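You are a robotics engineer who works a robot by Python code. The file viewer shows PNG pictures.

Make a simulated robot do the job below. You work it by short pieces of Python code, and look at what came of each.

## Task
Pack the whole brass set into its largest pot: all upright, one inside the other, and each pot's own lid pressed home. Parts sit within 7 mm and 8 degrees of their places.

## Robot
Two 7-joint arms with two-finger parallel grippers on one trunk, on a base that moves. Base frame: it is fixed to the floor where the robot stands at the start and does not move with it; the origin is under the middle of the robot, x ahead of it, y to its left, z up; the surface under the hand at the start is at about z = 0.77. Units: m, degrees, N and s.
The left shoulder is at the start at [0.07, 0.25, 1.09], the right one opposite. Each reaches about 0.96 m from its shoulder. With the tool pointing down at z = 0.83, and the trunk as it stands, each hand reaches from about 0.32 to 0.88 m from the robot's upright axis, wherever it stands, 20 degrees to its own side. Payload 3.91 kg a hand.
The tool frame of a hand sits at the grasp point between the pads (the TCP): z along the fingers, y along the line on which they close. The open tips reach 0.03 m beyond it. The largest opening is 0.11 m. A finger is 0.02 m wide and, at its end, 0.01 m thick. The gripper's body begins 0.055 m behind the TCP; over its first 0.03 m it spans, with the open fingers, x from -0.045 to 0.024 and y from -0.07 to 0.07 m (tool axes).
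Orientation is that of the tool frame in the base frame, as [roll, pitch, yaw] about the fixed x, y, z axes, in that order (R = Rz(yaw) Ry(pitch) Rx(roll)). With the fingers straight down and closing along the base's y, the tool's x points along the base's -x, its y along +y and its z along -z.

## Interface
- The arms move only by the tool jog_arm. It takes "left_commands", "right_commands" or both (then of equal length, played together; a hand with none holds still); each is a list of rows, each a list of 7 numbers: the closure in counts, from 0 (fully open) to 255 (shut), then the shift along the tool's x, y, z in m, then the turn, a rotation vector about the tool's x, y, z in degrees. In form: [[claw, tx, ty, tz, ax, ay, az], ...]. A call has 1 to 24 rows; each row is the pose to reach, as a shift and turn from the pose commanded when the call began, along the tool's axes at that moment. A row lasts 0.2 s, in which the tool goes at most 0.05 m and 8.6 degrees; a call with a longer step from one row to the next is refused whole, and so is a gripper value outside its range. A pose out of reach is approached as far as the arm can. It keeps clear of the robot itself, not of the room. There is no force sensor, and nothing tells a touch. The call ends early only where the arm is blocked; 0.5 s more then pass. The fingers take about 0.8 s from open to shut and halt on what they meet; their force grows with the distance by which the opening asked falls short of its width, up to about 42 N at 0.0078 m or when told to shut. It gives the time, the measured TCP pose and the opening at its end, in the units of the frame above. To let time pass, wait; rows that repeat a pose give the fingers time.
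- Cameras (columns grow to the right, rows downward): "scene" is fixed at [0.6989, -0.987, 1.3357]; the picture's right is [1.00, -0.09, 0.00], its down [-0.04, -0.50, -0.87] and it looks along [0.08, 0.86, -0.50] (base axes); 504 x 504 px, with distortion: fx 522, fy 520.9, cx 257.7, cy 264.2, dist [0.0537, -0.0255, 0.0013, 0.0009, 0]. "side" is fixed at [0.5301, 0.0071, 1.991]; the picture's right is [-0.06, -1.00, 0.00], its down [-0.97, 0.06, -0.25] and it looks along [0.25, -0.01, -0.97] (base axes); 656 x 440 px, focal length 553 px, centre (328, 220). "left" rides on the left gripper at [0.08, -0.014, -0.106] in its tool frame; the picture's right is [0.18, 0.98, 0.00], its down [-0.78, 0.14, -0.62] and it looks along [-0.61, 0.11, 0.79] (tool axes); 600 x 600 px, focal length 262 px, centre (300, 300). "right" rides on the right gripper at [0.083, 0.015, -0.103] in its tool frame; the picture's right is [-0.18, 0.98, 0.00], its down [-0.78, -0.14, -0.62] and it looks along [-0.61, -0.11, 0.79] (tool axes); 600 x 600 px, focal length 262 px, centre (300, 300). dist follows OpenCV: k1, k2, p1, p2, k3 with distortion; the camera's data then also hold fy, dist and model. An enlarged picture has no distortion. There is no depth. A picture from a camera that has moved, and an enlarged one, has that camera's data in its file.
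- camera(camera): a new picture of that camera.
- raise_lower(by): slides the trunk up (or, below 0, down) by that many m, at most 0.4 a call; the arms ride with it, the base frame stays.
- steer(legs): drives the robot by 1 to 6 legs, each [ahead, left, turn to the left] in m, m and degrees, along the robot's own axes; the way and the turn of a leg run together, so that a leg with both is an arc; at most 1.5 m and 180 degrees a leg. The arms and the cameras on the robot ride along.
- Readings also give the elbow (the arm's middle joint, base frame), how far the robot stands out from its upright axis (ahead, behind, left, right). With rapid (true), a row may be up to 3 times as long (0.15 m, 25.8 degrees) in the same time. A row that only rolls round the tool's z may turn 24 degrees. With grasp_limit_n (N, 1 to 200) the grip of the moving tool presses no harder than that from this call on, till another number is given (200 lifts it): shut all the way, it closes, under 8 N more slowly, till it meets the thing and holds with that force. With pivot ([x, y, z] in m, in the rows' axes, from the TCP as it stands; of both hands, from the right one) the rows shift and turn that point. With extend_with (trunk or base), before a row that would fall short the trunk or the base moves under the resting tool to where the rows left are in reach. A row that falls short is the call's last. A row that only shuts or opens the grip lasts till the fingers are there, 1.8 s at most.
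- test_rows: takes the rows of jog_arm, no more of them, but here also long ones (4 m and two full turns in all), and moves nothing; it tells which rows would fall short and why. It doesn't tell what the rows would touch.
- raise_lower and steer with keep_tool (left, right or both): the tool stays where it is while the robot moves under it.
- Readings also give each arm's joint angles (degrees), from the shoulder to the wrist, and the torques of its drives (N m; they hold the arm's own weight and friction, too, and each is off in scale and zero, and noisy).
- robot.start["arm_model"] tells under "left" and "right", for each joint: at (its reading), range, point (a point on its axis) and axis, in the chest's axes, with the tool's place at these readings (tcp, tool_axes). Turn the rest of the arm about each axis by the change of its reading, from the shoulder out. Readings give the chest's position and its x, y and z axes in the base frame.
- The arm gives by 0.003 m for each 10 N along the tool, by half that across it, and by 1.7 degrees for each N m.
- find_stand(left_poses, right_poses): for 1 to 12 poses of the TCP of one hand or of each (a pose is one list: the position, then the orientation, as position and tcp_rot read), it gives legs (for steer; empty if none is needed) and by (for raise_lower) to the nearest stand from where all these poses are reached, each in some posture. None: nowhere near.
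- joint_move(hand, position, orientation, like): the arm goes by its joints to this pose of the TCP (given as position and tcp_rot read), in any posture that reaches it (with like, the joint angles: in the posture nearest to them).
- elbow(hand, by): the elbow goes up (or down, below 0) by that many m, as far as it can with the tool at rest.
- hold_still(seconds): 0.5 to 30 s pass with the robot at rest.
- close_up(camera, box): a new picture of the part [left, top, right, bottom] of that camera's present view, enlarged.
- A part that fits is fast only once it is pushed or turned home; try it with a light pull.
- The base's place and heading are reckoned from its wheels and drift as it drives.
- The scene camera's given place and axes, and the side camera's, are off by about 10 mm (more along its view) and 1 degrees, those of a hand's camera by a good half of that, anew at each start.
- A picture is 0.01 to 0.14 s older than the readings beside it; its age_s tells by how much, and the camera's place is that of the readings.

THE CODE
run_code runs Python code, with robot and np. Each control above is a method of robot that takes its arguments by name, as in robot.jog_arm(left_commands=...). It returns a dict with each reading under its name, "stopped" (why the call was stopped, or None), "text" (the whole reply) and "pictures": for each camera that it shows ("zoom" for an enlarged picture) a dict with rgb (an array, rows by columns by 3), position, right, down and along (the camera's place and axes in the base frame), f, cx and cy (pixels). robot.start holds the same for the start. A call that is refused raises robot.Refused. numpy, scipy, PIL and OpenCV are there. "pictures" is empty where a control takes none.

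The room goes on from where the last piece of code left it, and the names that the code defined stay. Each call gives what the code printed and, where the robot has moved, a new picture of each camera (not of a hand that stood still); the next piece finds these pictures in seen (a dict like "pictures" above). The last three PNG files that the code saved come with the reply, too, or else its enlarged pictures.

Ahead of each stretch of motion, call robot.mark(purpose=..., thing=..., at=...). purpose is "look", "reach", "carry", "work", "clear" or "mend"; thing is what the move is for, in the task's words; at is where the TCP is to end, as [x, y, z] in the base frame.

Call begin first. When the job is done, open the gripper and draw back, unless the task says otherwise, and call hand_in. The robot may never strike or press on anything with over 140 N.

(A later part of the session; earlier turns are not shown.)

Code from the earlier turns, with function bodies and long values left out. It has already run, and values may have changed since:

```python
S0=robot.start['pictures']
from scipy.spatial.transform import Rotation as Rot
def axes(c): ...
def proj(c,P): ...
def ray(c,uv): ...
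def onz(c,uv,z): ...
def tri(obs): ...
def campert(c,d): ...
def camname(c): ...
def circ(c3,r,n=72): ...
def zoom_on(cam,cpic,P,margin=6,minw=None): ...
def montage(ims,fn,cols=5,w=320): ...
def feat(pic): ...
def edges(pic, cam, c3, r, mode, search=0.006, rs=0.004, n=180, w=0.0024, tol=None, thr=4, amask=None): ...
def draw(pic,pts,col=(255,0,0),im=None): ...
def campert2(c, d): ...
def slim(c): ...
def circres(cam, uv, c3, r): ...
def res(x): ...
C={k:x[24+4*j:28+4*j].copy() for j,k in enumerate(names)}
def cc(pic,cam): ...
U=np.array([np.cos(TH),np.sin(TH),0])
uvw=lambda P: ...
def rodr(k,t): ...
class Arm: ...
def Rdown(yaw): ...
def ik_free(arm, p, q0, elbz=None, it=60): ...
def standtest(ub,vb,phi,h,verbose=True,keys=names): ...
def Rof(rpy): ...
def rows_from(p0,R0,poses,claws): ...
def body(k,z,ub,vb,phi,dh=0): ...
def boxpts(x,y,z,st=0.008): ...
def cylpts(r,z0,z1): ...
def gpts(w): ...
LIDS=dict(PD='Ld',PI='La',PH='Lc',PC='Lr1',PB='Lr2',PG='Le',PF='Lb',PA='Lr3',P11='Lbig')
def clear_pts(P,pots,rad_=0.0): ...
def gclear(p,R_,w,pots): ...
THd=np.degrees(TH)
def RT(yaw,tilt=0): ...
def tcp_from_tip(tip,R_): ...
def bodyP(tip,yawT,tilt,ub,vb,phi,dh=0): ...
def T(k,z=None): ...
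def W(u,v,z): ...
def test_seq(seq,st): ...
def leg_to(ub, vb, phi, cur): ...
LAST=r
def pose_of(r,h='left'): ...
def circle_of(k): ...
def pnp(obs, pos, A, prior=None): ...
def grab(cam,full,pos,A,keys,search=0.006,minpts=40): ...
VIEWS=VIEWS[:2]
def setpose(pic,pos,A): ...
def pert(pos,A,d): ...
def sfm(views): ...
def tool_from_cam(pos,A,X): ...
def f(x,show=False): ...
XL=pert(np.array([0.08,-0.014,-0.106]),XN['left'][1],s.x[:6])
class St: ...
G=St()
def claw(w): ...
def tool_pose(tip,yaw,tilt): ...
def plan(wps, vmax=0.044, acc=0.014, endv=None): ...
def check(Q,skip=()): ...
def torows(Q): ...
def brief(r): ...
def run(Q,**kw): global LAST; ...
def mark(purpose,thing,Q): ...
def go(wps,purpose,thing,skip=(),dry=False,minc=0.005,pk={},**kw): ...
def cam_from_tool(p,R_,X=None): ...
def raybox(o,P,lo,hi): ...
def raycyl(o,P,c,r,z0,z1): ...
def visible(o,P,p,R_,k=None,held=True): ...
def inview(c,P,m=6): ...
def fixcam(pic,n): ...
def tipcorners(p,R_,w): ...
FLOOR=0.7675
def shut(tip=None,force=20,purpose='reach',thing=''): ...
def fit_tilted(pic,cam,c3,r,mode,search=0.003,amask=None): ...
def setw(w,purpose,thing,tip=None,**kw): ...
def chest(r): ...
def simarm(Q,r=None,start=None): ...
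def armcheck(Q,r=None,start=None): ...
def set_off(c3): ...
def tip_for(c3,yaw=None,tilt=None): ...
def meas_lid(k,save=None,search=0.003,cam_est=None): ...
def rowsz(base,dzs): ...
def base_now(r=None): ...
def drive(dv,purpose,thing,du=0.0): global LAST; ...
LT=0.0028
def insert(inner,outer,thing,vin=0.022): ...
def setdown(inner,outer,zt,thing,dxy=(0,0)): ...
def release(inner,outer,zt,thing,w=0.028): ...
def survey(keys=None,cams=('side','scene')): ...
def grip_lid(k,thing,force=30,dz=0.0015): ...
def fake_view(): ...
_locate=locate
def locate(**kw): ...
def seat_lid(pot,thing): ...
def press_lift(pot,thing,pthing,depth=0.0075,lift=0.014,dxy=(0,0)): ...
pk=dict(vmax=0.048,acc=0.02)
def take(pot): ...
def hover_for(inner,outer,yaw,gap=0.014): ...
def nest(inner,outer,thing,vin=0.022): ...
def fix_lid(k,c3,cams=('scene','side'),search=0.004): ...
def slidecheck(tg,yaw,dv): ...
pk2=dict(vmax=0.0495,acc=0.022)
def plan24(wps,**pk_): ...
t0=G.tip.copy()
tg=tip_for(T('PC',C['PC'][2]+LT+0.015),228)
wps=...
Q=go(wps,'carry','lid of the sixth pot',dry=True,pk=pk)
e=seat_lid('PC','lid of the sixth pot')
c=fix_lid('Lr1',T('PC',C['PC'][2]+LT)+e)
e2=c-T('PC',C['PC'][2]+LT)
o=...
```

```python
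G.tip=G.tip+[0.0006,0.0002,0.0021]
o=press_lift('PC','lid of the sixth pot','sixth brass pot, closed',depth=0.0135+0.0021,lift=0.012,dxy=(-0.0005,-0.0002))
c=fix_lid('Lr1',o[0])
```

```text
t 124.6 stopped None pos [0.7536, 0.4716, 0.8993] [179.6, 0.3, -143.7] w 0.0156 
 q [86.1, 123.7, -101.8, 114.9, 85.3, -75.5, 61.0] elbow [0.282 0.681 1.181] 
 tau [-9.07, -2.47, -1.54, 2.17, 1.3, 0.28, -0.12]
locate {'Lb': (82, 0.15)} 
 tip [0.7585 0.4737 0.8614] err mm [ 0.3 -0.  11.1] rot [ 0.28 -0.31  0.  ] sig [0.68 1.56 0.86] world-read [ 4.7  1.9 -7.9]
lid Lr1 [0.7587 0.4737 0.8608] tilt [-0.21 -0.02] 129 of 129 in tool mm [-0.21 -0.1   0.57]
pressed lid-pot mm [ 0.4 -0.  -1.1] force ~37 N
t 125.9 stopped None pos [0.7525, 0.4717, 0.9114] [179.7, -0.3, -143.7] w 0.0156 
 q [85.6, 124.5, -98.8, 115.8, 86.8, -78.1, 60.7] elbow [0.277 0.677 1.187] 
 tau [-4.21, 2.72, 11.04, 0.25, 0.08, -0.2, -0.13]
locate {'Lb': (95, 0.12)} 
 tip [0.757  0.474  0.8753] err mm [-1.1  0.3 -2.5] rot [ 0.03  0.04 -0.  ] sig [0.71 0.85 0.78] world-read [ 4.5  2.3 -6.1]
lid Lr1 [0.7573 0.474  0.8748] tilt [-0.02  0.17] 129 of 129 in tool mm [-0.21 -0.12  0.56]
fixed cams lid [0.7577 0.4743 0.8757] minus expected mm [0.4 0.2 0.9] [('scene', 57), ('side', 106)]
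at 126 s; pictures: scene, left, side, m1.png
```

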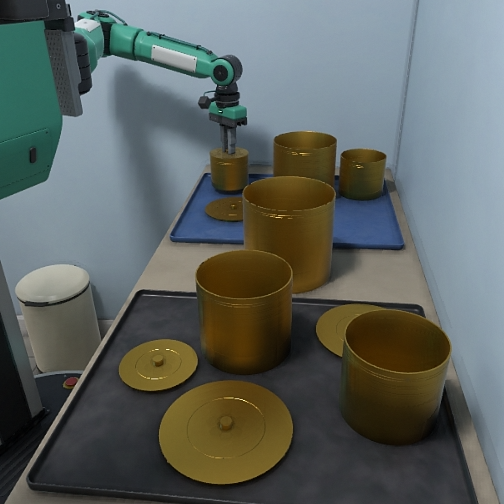

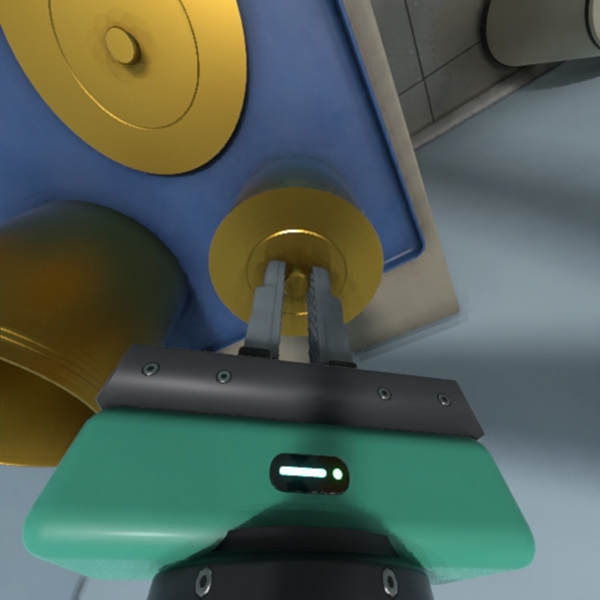

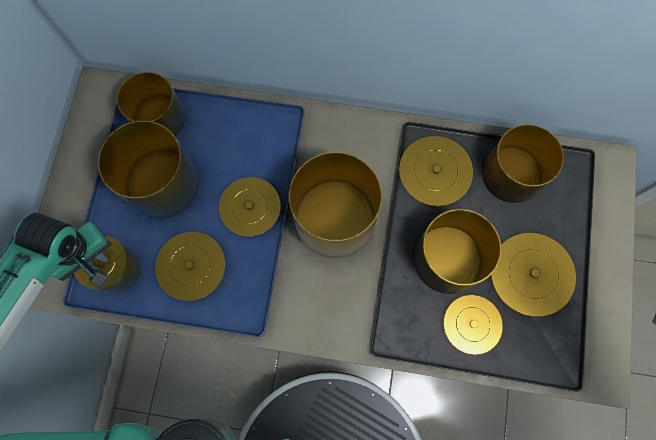

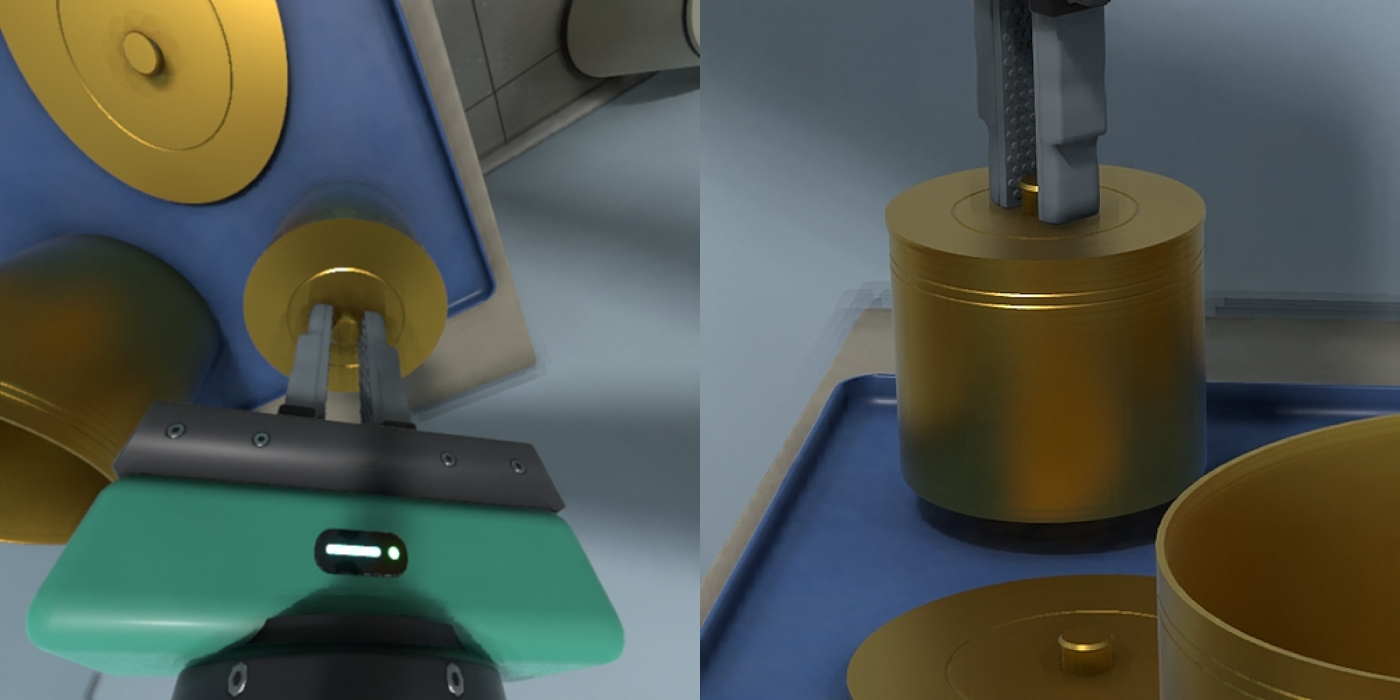

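```python
dd=[]
for v in VIEWS:
    if v['cam']=='left' and len(v['obs'])>=3:
        p,R_=tool_from_cam(v['pos'],v['A'],XL); dd.append(np.r_[Rot.from_matrix(R_@v['read'][1].T).as_rotvec(degrees=True),v['stand']])
dd=np.array(dd); print(np.round(dd.T,2)); RB=dd[:,:2].mean(0); print(RB,dd[:,:2].std(0))
_pnp=pnp
def pnp(obs,pos,A,prior=None): return _pnp(obs,pos,A,prior=[.004]*3+[np.radians(0.10)]*3 if prior else None)
G.hoff=-0.2
def locate(**kw):
    Rr=Rot.from_rotvec(np.r_[RB,G.hoff],degrees=True).as_matrix()@pose_of(LAST)[1]
    o=_locate(est=(G.tip-0.03*Rr[:,2],Rr),**kw)
    if o is None:
        p=G.tip-0.03*Rr[:,2]; pos,A=cam_from_tool(p,Rr); G.meas=(p,Rr); VIEWS.append(dict(cam='fake',pos=pos,A=A,obs=[])); G.err=np.zeros(3)
    return o
locate(); o=meas_lid('Lr1'); set_off(o[0])
take('PC'); survey(['PB','PA'])
t0=G.tip.copy(); tg=hover_for('PC','PB',228)
wps=[dict(tip=t0+[0,0,0.175],r=0.07,v=0.04),dict(tip=tg+[0,0,0.075],r=0.035),dict(tip=tg,v=0.025)]
Q=go(wps,'carry','sixth brass pot, closed',dry=True); armcheck(Q)
```

```text
[[ 0.02  0.01 -0.04  0.02 -0.08 -0.07 -0.04 -0.05  0.1  -0.07  0.23]
 [-0.03  0.03  0.08  0.02 -0.2   0.08 -0.04  0.02 -0.07 -0.08  0.03]
 [-0.13 -0.32 -0.4  -0.46 -0.44 -0.38 -0.33 -0.32 -0.38 -0.4  -0.3 ]
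 [ 0.    1.    1.    1.    1.    1.    1.    1.    1.    2.    2.  ]]
[ 0.00219727 -0.01448736] [0.08966018 0.07689982]
locate {'Lb': (93, 0.15)} 
 tip [0.7565 0.474  0.8762] err mm [-0.6 -0.   0.9] rot [ 0.01 -0.01 -0.  ] sig [0.35 0.44 0.45] world-read [ 4.2  2.2 -5.2]
lid Lr1 [0.7567 0.474  0.8756] tilt [0.36 0.15] 129 of 129 in tool mm [-0.23 -0.13  0.58]
side/PB [ 0. -0.] n=162; side/PA [-0. -0.] n=180; scene/PB [-0.   0.3] n=41; scene/PA [-0. -0.] n=41
19 rows; clearance ((np.float64(0.0396), 'back', 19), (np.float64(0.0126), 'PB', 19))
arm clearance (0.058, 'back', 18, 3) end q [  83.   65.  -65.   38.   73. -100.   41.] elbow [0.655 0.553 1.15 ] limit margins [ 79.  21.  50.  27.  67.   6. 110.]
at 126 s; pictures: m0.png
```

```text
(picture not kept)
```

```python
G.hoff=-0.35
r=go(wps,'carry','sixth brass pot, closed')
locate(show=True); o=meas_lid('Lr1'); set_off(o[0]); print('lid-pot mm',(o[0]-C['PB'][:3])*1000); c=fix_lid('Lr1',o[0])
```

```text
19 rows; clearance ((np.float64(0.0396), 'back', 19), (np.float64(0.0126), 'PB', 19))
t 130.8 stopped None pos [1.121, 0.3884, 1.0207] [179.6, -0.3, -143.8] w 0.0156 
 q [83.3, 65.3, -63.6, 39.4, 72.2, -100.7, 40.9] elbow [0.649 0.552 1.153] 
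 tau [20.67, 3.8, 6.72, 2.67, 0.09, -0.17, -0.13]
locate {'PA': (71, 0.23), 'PB': (61, 0.15)} 
 tip [1.1265 0.3893 0.9842] err mm [ 2.7 -0.1 -1.8] rot [-0.02 -0.01 -0.07] sig [0.18 0.36 0.12] world-read [ 5.7  0.8 -6.5]
lid Lr1 [1.1268 0.3895 0.9835] tilt [ 0.26 -0.06] 123 of 129 in tool mm [-0.36 -0.02  0.64]
lid-pot mm [2.75193437e+00 2.38591093e-02 1.06473129e+02]
fixed cams lid [1.1268 0.3892 0.9837] minus expected mm [ 0.  -0.3  0.2] [('scene', 45), ('side', 86)]
at 131 s; pictures: scene, left, side, m1.png
```

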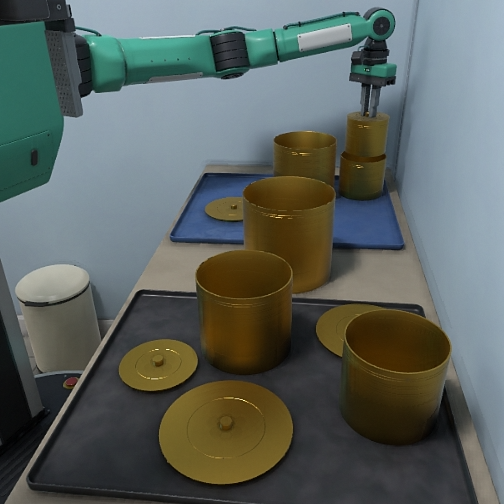

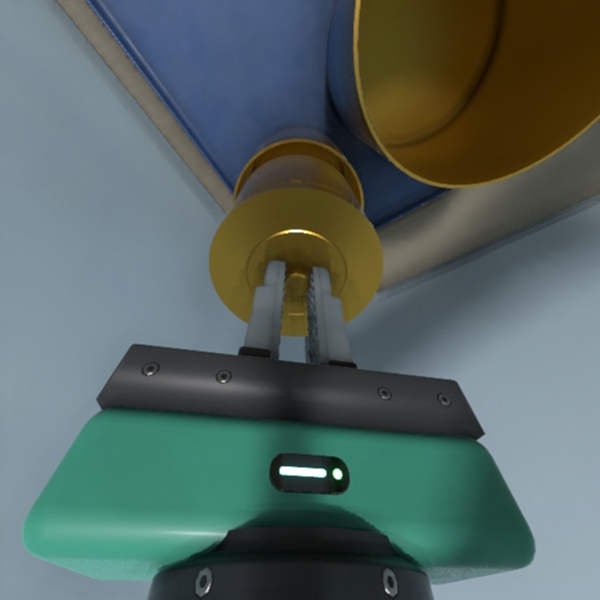

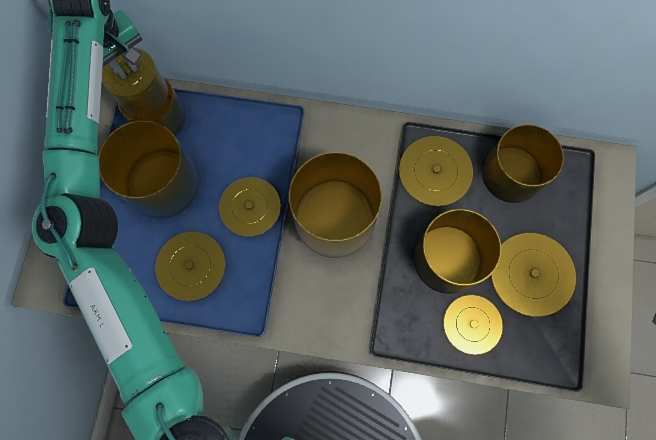

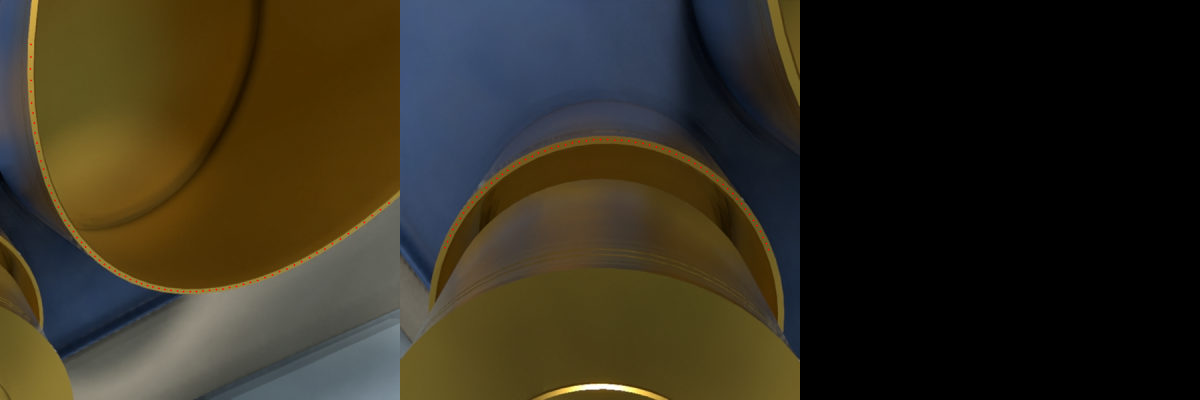

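```python
nest('PC','PB','sixth brass pot, closed')
errs=np.array([Rot.from_matrix(RT(q[3]+THd,q[4]).T@Rof(r_['left_tcp_rot'])).as_rotvec(degrees=True) for q,r_ in G.log[-14:]]); print(np.round(errs.T,2))
G.fix=np.zeros(3)
def torows(Q):
    p0,R0=tool_pose(G.tip,G.yaw,G.tilt); R0=R0@Rot.from_rotvec(G.fix,degrees=True).as_matrix(); p0=G.tip-0.03*R0[:,2]
    return rows_from(p0,R0,[tool_pose(q[:3],q[3],q[4]) for q in Q],[claw(q[5]) for q in Q])
_run=run
def run(Q,**kw):
    r=_run(Q,**kw); G.fix=np.zeros(3); return r
survey(['Lr2'])
t0=G.tip.copy()
wps=[dict(tip=t0+[0,0,0.115],r=0.06,v=0.04),dict(tip=W(0.90,0.38,0.985),yaw=220,w=0.034,r=0.1),dict(tip=W(0.72,0.03,0.975),yaw=203,r=0.1),dict(tip=T('Lr2',0.92)-0.005*U,yaw=197,r=0.06),dict(tip=T('Lr2',0.803),v=0.04)]
pk3=dict(vmax=0.062,acc=0.025)
Q=go(wps,'reach','lid of the seventh pot',skip=('PB',),dry=True,pk=pk3); armcheck(Q)
```

```text
7 rows; clearance ((np.float64(0.0369), 'back', 0), (np.float64(0.0265), 'PA', 7))
t 132.7 stopped None pos [1.1171, 0.3884, 0.9089] [179.7, -0.3, -143.8] w 0.0156 
 q [69.0, 65.3, -61.1, 40.0, 77.0, -89.8, 41.9] elbow [0.641 0.553 1.107] 
 tau [20.41, 11.17, 6.68, 1.97, -0.14, -0.03, -0.05]
locate {'PB': (122, 0.34)} 
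 tip [1.1238 0.3882 0.8705] err mm [ 0.  -1.1 -0.2] rot [ 0.06  0.   -0.  ] sig [0.27 0.3  0.07] world-read [ 6.9 -0.3 -8.4]
lid Lr1 [1.1241 0.3884 0.8703] tilt [0.35 0.07] 104 of 129 in tool mm [-0.38 -0.02  0.23]
lid-pot mm [ 0.05448155 -1.06923673  5.2315838 ]
t 133.6 stopped None pos [1.1162, 0.39, 0.903] [179.7, -0.2, -143.8] w 0.0156 
 q [68.3, 65.3, -60.9, 39.8, 77.2, -89.1, 41.6] elbow [0.64  0.553 1.108] 
 tau [19.75, 10.36, 6.41, 1.91, -0.06, -0.11, -0.15]
locate {'PB': (123, 0.35)} 
 tip [1.1225 0.3905 0.8655] err mm [-1.2  1.2  1. ] rot [ 0.02 -0.02  0.  ] sig [0.24 0.25 0.06] world-read [ 6.5  0.4 -7.5]
lid Lr1 [1.1228 0.3906 0.8653] tilt [ 0.18 -0.04] 83 of 129 in tool mm [-0.3  -0.09  0.25]
lid-pot mm [-1.20389388  1.09823514  0.20693507]
t 134.9 stopped None pos [1.1165, 0.3897, 0.9014] [179.7, -0.3, -143.9] w 0.0277 
 q [68.3, 64.9, -60.9, 39.1, 77.2, -89.1, 41.2] elbow [0.641 0.553 1.108] 
 tau [14.93, 9.44, 4.69, 1.1, -0.21, 0.08, -0.08]
locate {'PB': (112, 0.39)} 
 tip [1.1224 0.3897 0.8653] err mm [-1.4  0.5  0.8] rot [ 0.12 -0.13 -0.  ] sig [0.24 0.46 0.06] world-read [ 6.  -0.1 -6.1]
lid Lr1 [1.1231 0.3904 0.865 ] tilt [-0.04 -0.12] 82 of 128 in tool mm [-0.98  0.07  0.32]
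final offset mm [-0.92479145  0.8855526  -0.07432311]
[[-0.3  -0.2  -0.1  -0.2  -0.2  -0.2  -0.5  -0.5  -0.4  -0.3  -0.4  -0.3
  -0.3  -0.3 ]
 [ 0.2   0.    0.1   0.6   0.6   0.6   0.2   0.3  -0.3   0.3   0.3   0.3
   0.2   0.3 ]
 [-0.26 -0.26 -0.26 -0.45 -0.45 -0.45 -0.46 -0.45 -0.56 -0.56 -0.45 -0.46
  -0.46 -0.36]]
side/Lr2 [-0. -0.] n=180; scene/Lr2 [ 0. -0.] n=180
22 rows; clearance ((np.float64(0.0239), 'PF', 22), (9,))
arm clearance (0.003, 'P11', 21, 1) end q [ 67.   9. -82.  94.  67. -95. 121.] elbow [0.714 0.194 0.999] limit margins [93. 31. 65. 28. 77.  7. 47.]
at 135 s; pictures: scene, left, side, m1.png, m0.png
```

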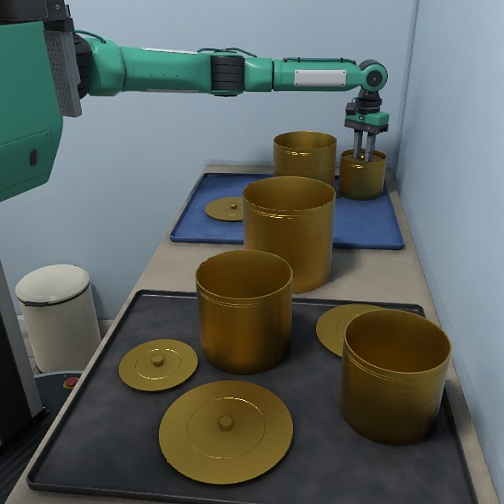

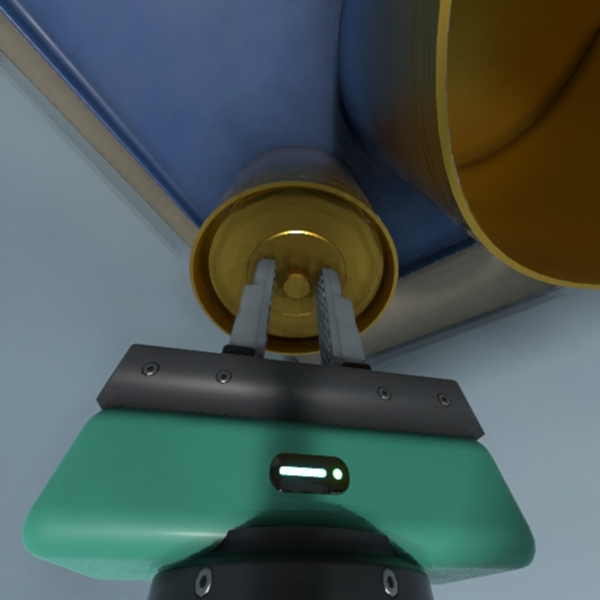

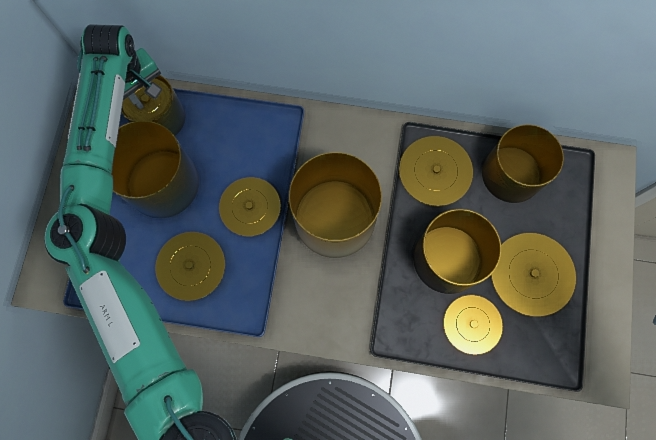

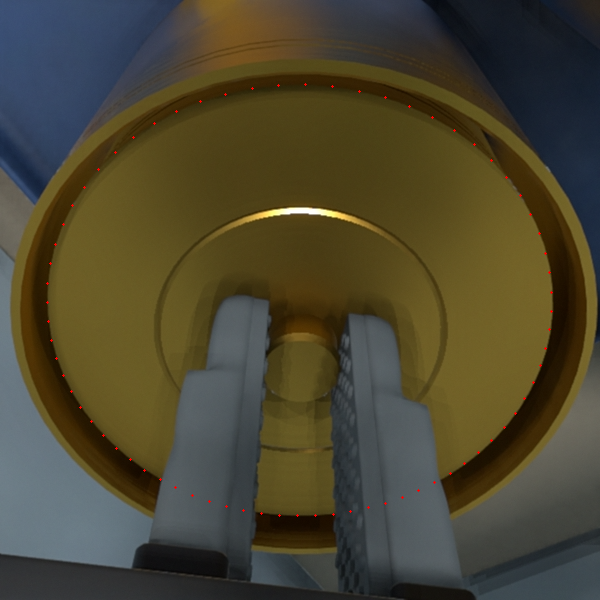

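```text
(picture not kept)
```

```python
G.fix=np.array([-0.28,0.30,0.0])
wps=[dict(tip=t0+[0,0,0.115],r=0.06,v=0.04),dict(tip=W(0.90,0.38,0.985),yaw=220,w=0.034,r=0.1),dict(tip=W(0.72,0.03,0.98),yaw=203,r=0.1),dict(tip=T('Lr2',0.945)-0.005*U,yaw=197)]
Q=go(wps,'reach','lid of the seventh pot',skip=('PB',),dry=True,pk=pk); armcheck(Q)
r=go(wps,'reach','lid of the seventh pot',skip=('PB',),pk=pk)
robot.mark(purpose='reach',thing='lid of the seventh pot',at=[round(float(v),4) for v in T('Lr2',0.806)-G.off])
r=robot.elbow(hand='left',by=0.10); LAST=r; brief(r)
locate();
wps=[dict(tip=T('Lr2',0.803))]
Q=go(wps,'reach','lid of the seventh pot',dry=True); armcheck(np.r_[Q,[np.r_[T('Lr2',0.775),Q[-1,3:]]]])
```

```text
24 rows; clearance ((np.float64(0.0357), 'P11', 16), (9,))
arm clearance (0.059, 'back', 1, 3) end q [  77.    7.  -74.   97.   79. -105.  125.] elbow [0.732 0.176 1.07 ] limit margins [93. 30. 73. 28. 76.  6. 47.]
24 rows; clearance ((np.float64(0.0357), 'P11', 16), (9,))
t 140.7 stopped None pos [0.5869, -0.304, 0.9771] [179.9, 0.2, -174.9] w 0.0338 
 q [82.5, 9.1, -82.4, 98.4, 83.3, -97.4, 126.6] elbow [0.734 0.181 1.123] 
 tau [22.3, -0.13, 8.46, 1.24, 0.0, -0.15, -0.11]
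t 141.9 stopped None pos [0.587, -0.3039, 0.9774] [179.8, 0.2, -174.9] w 0.0338 
 q [98.6, 8.9, -99.1, 98.4, 97.0, -81.2, 126.6] elbow [0.735 0.182 1.224] 
 tau [22.06, 1.61, 8.61, -1.29, -0.11, -0.17, -0.16]
locate {'Lr2': (180, 0.18), 'Lbig': (168, 0.22)} 
 tip [ 0.5904 -0.3028  0.9403] err mm [ 1.6 -1.4 -4.7] rot [-0.21  0.19  0.08] sig [0.2  0.39 0.14] world-read [ 3.4  1.1 -7.1]
6 rows; clearance ((np.float64(0.0239), 'PF', 6), (9,))
arm clearance (0.058, 'PF', 6, 3) end q [  86.    6. -110.   93.   84.  -70.  127.] elbow [0.742 0.165 1.122] limit margins [72. 29. 37. 46. 68. 34. 45.]
at 142 s; pictures: scene, left, side, 495_zoom.png, 496_zoom.png, 497_zoom.png
```

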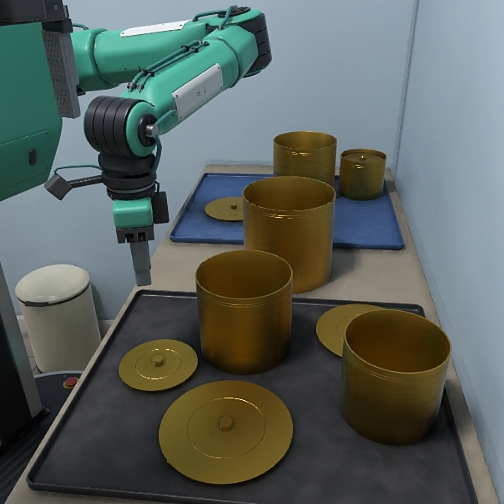

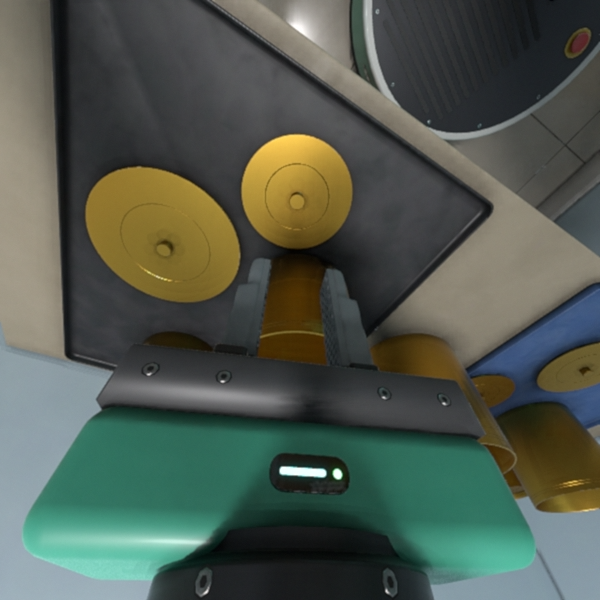

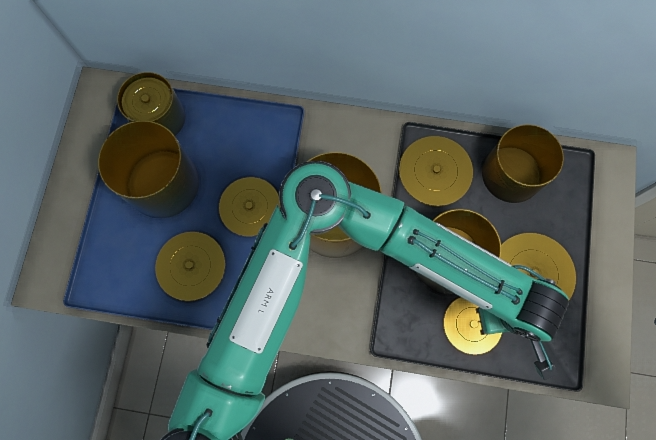

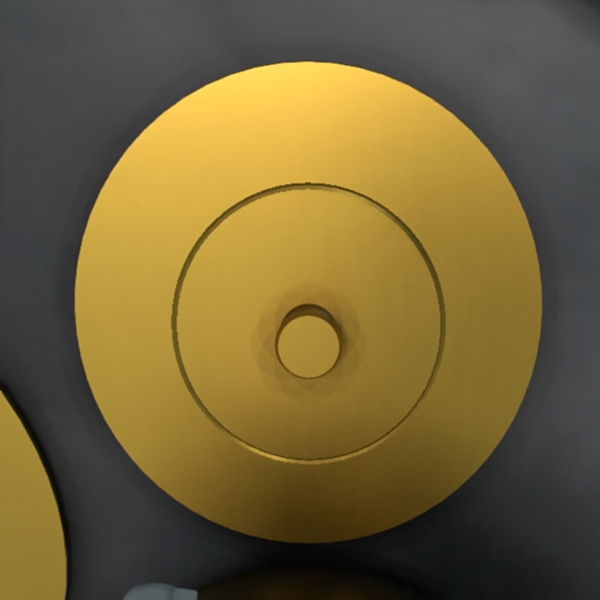

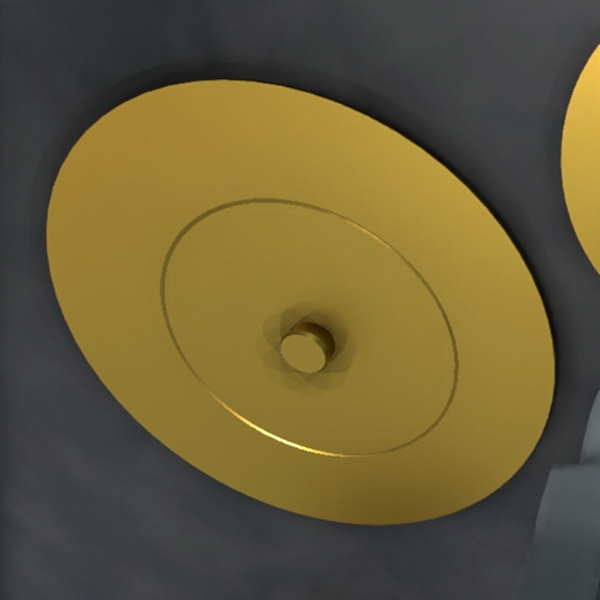

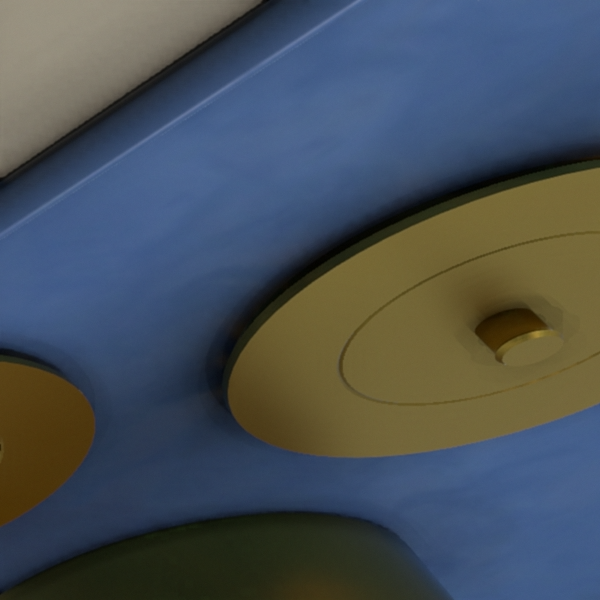

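```python
G.cb=np.array([0.28,-0.30,0.0])
def torows(Q):
    B=Rot.from_rotvec(G.cb,degrees=True).as_matrix(); p0,R0=tool_pose(G.tip,G.yaw,G.tilt)
    ps=[tool_pose(q[:3],q[3],q[4]) for q in Q]
    return rows_from(p0,R0@B,[(p,R_@B) for p,R_ in ps],[claw(q[5]) for q in Q])
r=go([dict(tip=T('Lr2',0.803))],'reach','lid of the seventh pot')
o=grip_lid('Lr2','lid of the seventh pot',force=200,dz=0.0012)
t0=G.tip.copy(); tg=tip_for(T('PB',C['PB'][2]+LT+0.015),228)
wps=[dict(tip=t0+[0,0,0.19]-0.012*U,r=0.07,v=0.055),dict(tip=W(0.73,0.05,0.99),yaw=205,r=0.1),dict(tip=W(0.92,0.42,0.985),yaw=222,r=0.1),dict(tip=tg+[0,0,0.075],yaw=228,r=0.04),dict(tip=tg,v=0.03)]
Q=go(wps,'carry','lid of the seventh pot',dry=True,pk=pk3); armcheck(Q); survey(['PB'],('side',))
```

```text
6 rows; clearance ((np.float64(0.0239), 'PF', 6), (9,))
t 144.2 stopped None pos [0.5912, -0.3028, 0.8419] [179.9, 0.2, -174.9] w 0.0338 
 q [88.0, 7.2, -108.1, 94.6, 86.1, -71.9, 126.7] elbow [0.736 0.169 1.15 ] 
 tau [22.74, -0.47, 8.51, -0.22, 0.02, -0.06, -0.16]
locate {'Lr2': (131, 0.21), 'Lbig': (57, 0.17)} 
 tip [ 0.5947 -0.3014  0.8045] err mm [1.1 1.1 1.5] rot [-0.16  0.23  0.06] sig [0.13 0.26 0.07] world-read [ 3.6  1.4 -7.4]
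3 rows; clearance ((np.float64(0.0227), 'PF', 0), (9,))
t 145.1 stopped None pos [0.5892, -0.3044, 0.8119] [179.8, 0.1, -175.0] w 0.0338 
 q [85.3, 6.4, -109.5, 92.9, 83.8, -70.4, 126.7] elbow [0.732 0.168 1.129] 
 tau [22.38, -0.2, 8.1, 0.26, -0.14, -0.02, -0.11]
locate {'Lr2': (128, 0.22)} 
 tip [ 0.5922 -0.3023  0.775 ] err mm [-1.5  0.2 -0.6] rot [-0.17  0.07 -0.05] sig [0.57 0.29 0.08] world-read [ 2.9  2.1 -6.9]
grip err [-1.52093671  0.22299407 -0.55014522]
t 145.8 stopped None pos [0.5905, -0.3053, 0.8119] [179.9, 0.2, -174.7] w 0.0157 
 q [85.3, 6.4, -109.4, 92.7, 83.9, -70.4, 126.4] elbow [0.732 0.168 1.129] 
 tau [22.64, -0.78, 8.67, 0.59, -0.11, -0.01, -0.08]
nothing seen
lid Lr2 [ 0.5937 -0.3027  0.7752] tilt [-0.23 -0.13] 133 of 133 in tool mm [-0.02 -0.17  0.3 ]
23 rows; clearance ((np.float64(0.0181), 'PB', 23), (np.float64(0.0092), 'PB', 23))
arm clearance (0.057, 'back', 21, 3) end q [  92.   67. -104.   40.  100.  -82.   42.] elbow [0.653 0.559 1.161] limit margins [64. 30. 38. 27. 64. 23. 44.]
side/PB [ 0. -0.] n=162
at 146 s; pictures: scene, left, side, m0.png
```

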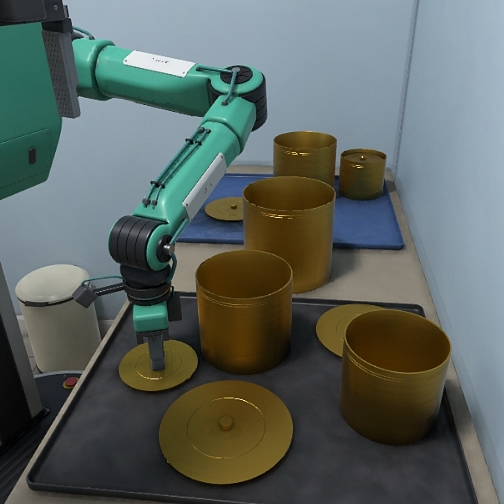

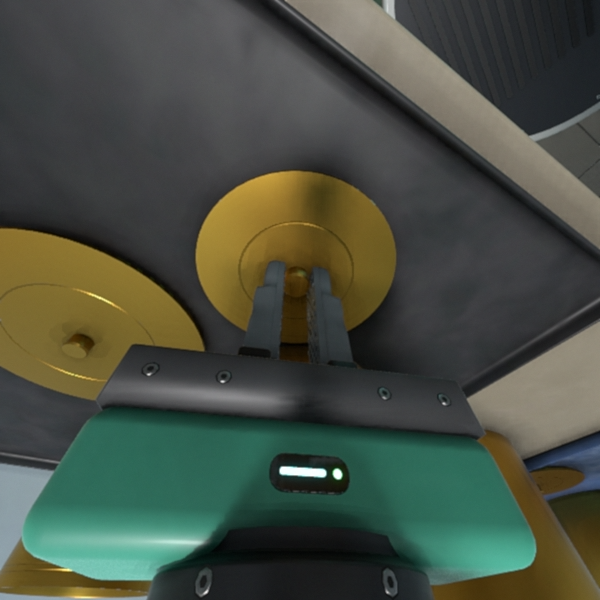

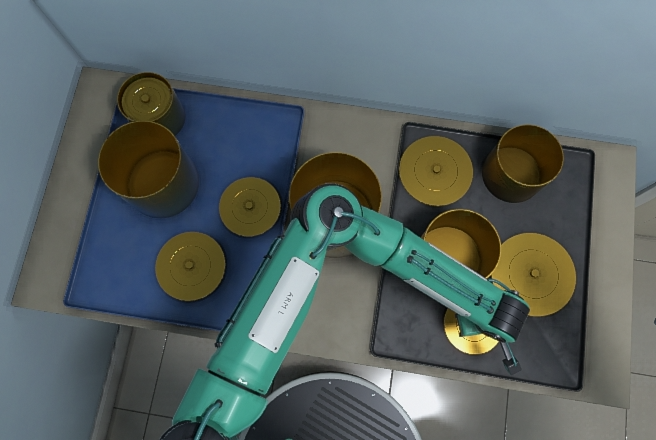

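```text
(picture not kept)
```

```python
wps=[dict(tip=t0+[0,0,0.195]-0.012*U,r=0.05,v=0.0495),dict(tip=W(0.73,0.05,0.99),yaw=205,r=0.1),dict(tip=W(0.92,0.42,0.985),yaw=222,r=0.1),dict(tip=tg+[0,0,0.075],yaw=228,r=0.04),dict(tip=tg,v=0.03)]
Q=go(wps,'carry','lid of the seventh pot',dry=True,pk=dict(vmax=0.0495,acc=0.03))
def speedup(Q,n=24):
    s=np.r_[G.tip,G.yaw,G.tilt,G.w]; A_=np.r_[[s],Q]; ts=np.linspace(0,len(Q),n+1)[1:]
    return np.array([np.interp(ts,np.arange(len(A_)),A_[:,j]) for j in range(6)]).T
wA=wps[:3]+[dict(tip=tg+[0,0,0.07],yaw=228)]
QA=go(wA,'carry','lid of the seventh pot',dry=True,pk=dict(vmax=0.0495,acc=0.025))
assert len(QA)<=24
r=go(wA,'carry','lid of the seventh pot',pk=dict(vmax=0.0495,acc=0.025))
locate(); o=meas_lid('Lr2'); set_off(o[0]); c=fix_lid('Lr2',o[0]); print((o[0]-C['PB'][:3])*1000)
```

```text
25 rows; clearance ((np.float64(0.0181), 'PB', 25), (np.float64(0.0092), 'PB', 25))
24 rows; clearance ((np.float64(0.0239), 'PF', 0), (np.float64(0.0092), 'PF', 0))
24 rows; clearance ((np.float64(0.0239), 'PF', 0), (np.float64(0.0092), 'PF', 0))
t 151.7 stopped None pos [1.1169, 0.3893, 1.0049] [179.9, 0.4, -144.0] w 0.0157 
 q [101.0, 67.7, -104.6, 42.2, 95.7, -89.7, 42.9] elbow [0.637 0.561 1.196] 
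 tau [16.5, -5.54, 6.5, -1.15, 0.08, -0.11, -0.17]
locate {'PA': (62, 0.22)} 
 tip [1.1228 0.3901 0.9697] err mm [-1.1  0.5  4.6] rot [-0.01 -0.03 -0.  ] sig [0.26 0.42 0.41] world-read [ 5.8  0.6 -5.2]
lid Lr2 [1.123  0.3902 0.969 ] tilt [-0.27 -0.11] 125 of 132 in tool mm [-0.23 -0.03  0.7 ]
fixed cams lid [1.1228 0.3896 0.9693] minus expected mm [-0.2 -0.6  0.3] [('scene', 59), ('side', 98)]
[-0.99852009  0.73917594 91.97518471]
at 152 s; pictures: scene, left, side, 516_zoom.png, 517_zoom.png, 518_zoom.png
```

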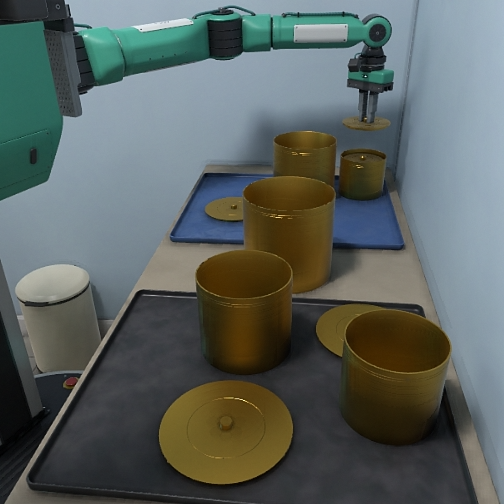

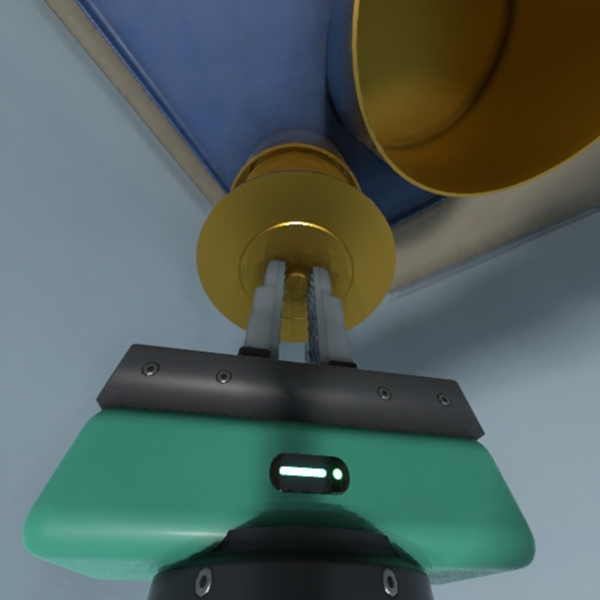

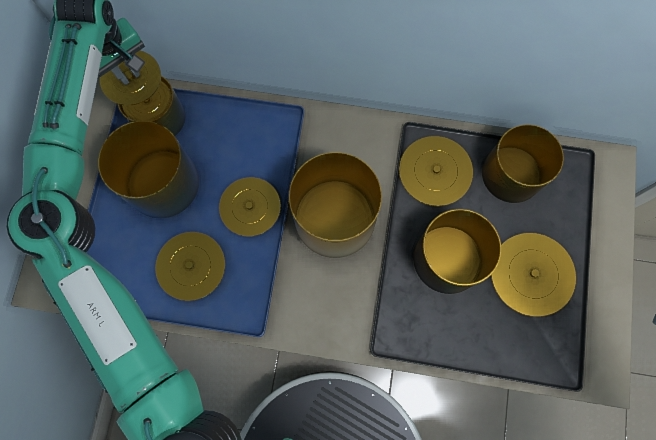

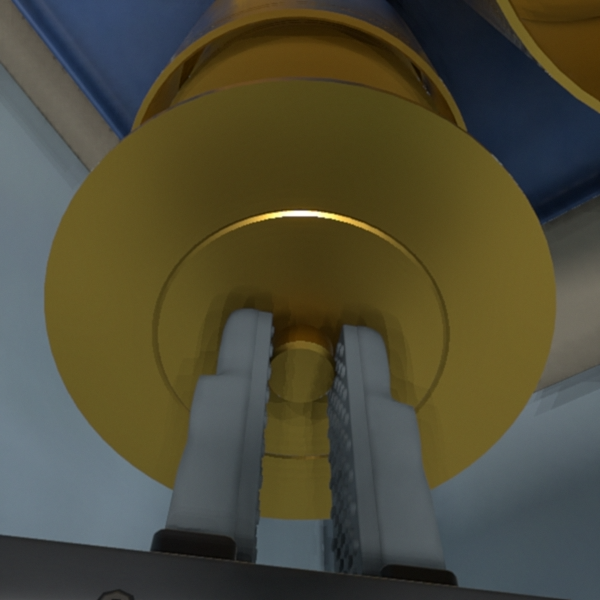

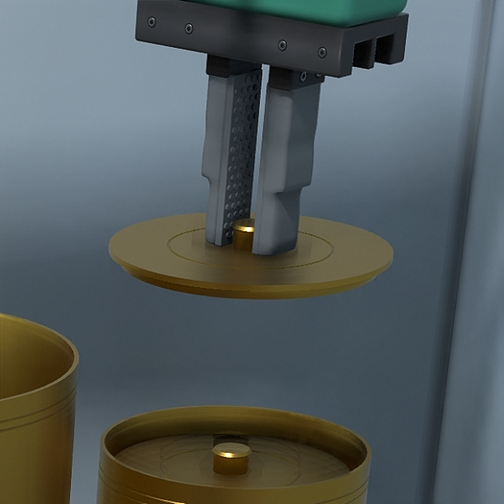

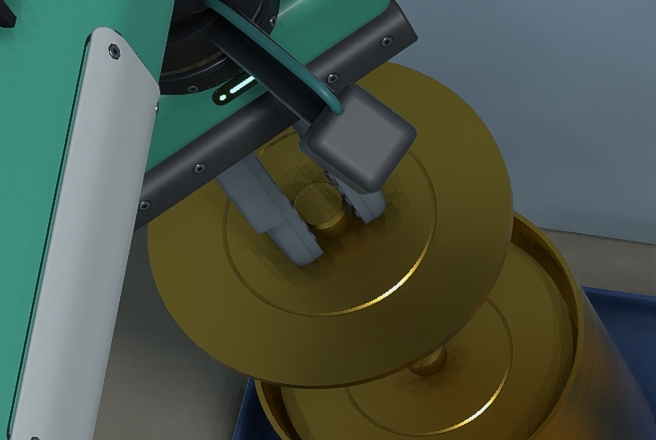

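```python
def where_lid(lid,update=True):
    # best estimate of the held lid's centre from hand and fixed cameras
    t0=G.tip.copy(); n0=locate(update=False); o=meas_lid(lid); set_off(o[0]); ch=o[0]
    c=fix_lid(lid,ch,search=0.005)
    if c is not None: c=fix_lid(lid,c,search=0.0012) if abs(c[2]-ch[2])>0.0008 else c
    c=ch if c is None else c
    tip=c-G.meas[1]@G.lid; G.err=tip-t0
    if update: G.tip=tip
    return c
def seat2(pot,thing,hover=True):
    lid=LIDS[pot]; zt=C[pot][2]+LT
    if hover:
        r=go([dict(tip=tip_for(T(pot,zt+0.012)),v=0.03)],'carry',thing,skip=(pot,))
    c=where_lid(lid); print('hover',np.round((c-T(pot,zt))*1000,1))
    r=go([dict(tip=tip_for(T(pot,zt+0.008)),r=0.002,v=0.008),dict(tip=tip_for(T(pot,zt+0.0005)),v=0.006)],'carry',thing,skip=(pot,))
    c=where_lid(lid,update=False); e=c-T(pot,zt); print('seat',np.round(e*1000,1)); return e
def press2(pot,thing,pthing,e,depth=0.0135,lift=0.013):
    lid=LIDS[pot]; zt=C[pot][2]+LT
    seat=G.tip+[0,0,0.0005-max(e[2],0)]
    Q=rowsz(seat,[-0.35*depth,-0.75*depth,-depth]); mark('work',thing,Q); r=run(Q)
    if r['stopped'] or not lift: return
    Q=rowsz(seat,[-0.003,0.003,lift*0.65,lift]); mark('carry',pthing,Q); r=run(Q)
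    st=G.static; G.static=[k for k in st if k!=pot]; c=where_lid(lid); G.static=st; print('lifted',np.round((c-T(pot,zt))*1000,1))
    a=robot.camera(camera='left')['pictures']['left']['rgb']
    z=zoom_on('scene',fixcam(S0['scene'],'scene'),np.r_[circ(C[pot][:3]+[0,0,.03],C[pot][3]+.01),circ(T(pot,FLOOR),C[pot][3]+.01)])
    montage([a,z['rgb']],'m1.png',cols=2,w=700)
e=seat2('PB','lid of the seventh pot')
if np.linalg.norm(e[:2])<0.0018 and e[2]<0.003: press2('PB','lid of the seventh pot','seventh brass pot, closed',e,depth=0.015)
```

```text
5 rows; clearance ((np.float64(0.0395), 'back', 4), (np.float64(0.0178), 'PA', 2))
t 153.2 stopped None pos [1.1161, 0.3881, 0.9274] [179.9, 0.4, -144.0] w 0.0157 
 q [90.8, 67.3, -102.7, 41.7, 98.8, -81.9, 42.7] elbow [0.641 0.561 1.167] 
 tau [17.33, 0.24, 5.55, -1.38, -0.08, -0.22, -0.11]
nothing seen
lid Lr2 [1.124  0.3894 0.8919] tilt [-0.2  -0.14] 124 of 132 in tool mm [-0.12 -0.04  0.62]
fixed cams lid [1.1238 0.388  0.8903] minus expected mm [-0.2 -1.4 -1.6] [('scene', 75), ('side', 87)]
fixed cams lid [1.1238 0.3881 0.8903] minus expected mm [ 0.   0.1 -0.1] [('scene', 73), ('side', 85)]
hover [-0.2 -1.4 10.4]
2 rows; clearance ((np.float64(0.0394), 'back', 0), (np.float64(0.018), 'PA', 0))
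t 153.8 stopped None pos [1.1171, 0.3888, 0.9173] [179.8, 0.3, -144.1] w 0.0157 
 q [89.4, 67.0, -102.4, 40.8, 99.4, -81.0, 42.2] elbow [0.643 0.556 1.163] 
 tau [16.71, 1.05, 5.79, -1.67, -0.09, -0.11, -0.02]
nothing seen
lid Lr2 [1.124  0.3895 0.8804] tilt [ 0.01 -0.06] 126 of 132 in tool mm [-0.11 -0.05  0.6 ]
fixed cams lid [1.1237 0.3898 0.8804] minus expected mm [-0.3  0.3 -0. ] [('scene', 79), ('side', 86)]
seat [-0.4  0.3  0.5]
t 154.7 stopped None pos [1.1171, 0.3884, 0.9172] [-179.9, 0.4, -144.1] w 0.0157 
 q [88.3, 66.1, -101.8, 39.0, 99.9, -80.7, 41.2] elbow [0.646 0.552 1.16 ] 
 tau [1.76, -1.44, -0.41, 0.75, 0.53, -0.11, -0.11]
t 156.3 stopped None pos [1.1194, 0.3905, 0.9317] [179.9, 0.3, -144.1] w 0.0157 
 q [90.5, 67.1, -102.1, 40.8, 98.7, -82.1, 42.2] elbow [0.64  0.561 1.172] 
 tau [21.33, 0.11, 7.9, -1.93, 0.02, -0.03, -0.08]
nothing seen
lid Lr2 [1.124  0.3895 0.8934] tilt [ 0.01 -0.11] 127 of 132 in tool mm [-0.11 -0.03  0.59]
fixed cams lid [1.1261 0.3905 0.8939] minus expected mm [2.1 1.  0.5] [('scene', 82), ('side', 94)]
lifted [ 2.   1.  14.1]
at 156 s; pictures: scene, left, side, m1.png
```

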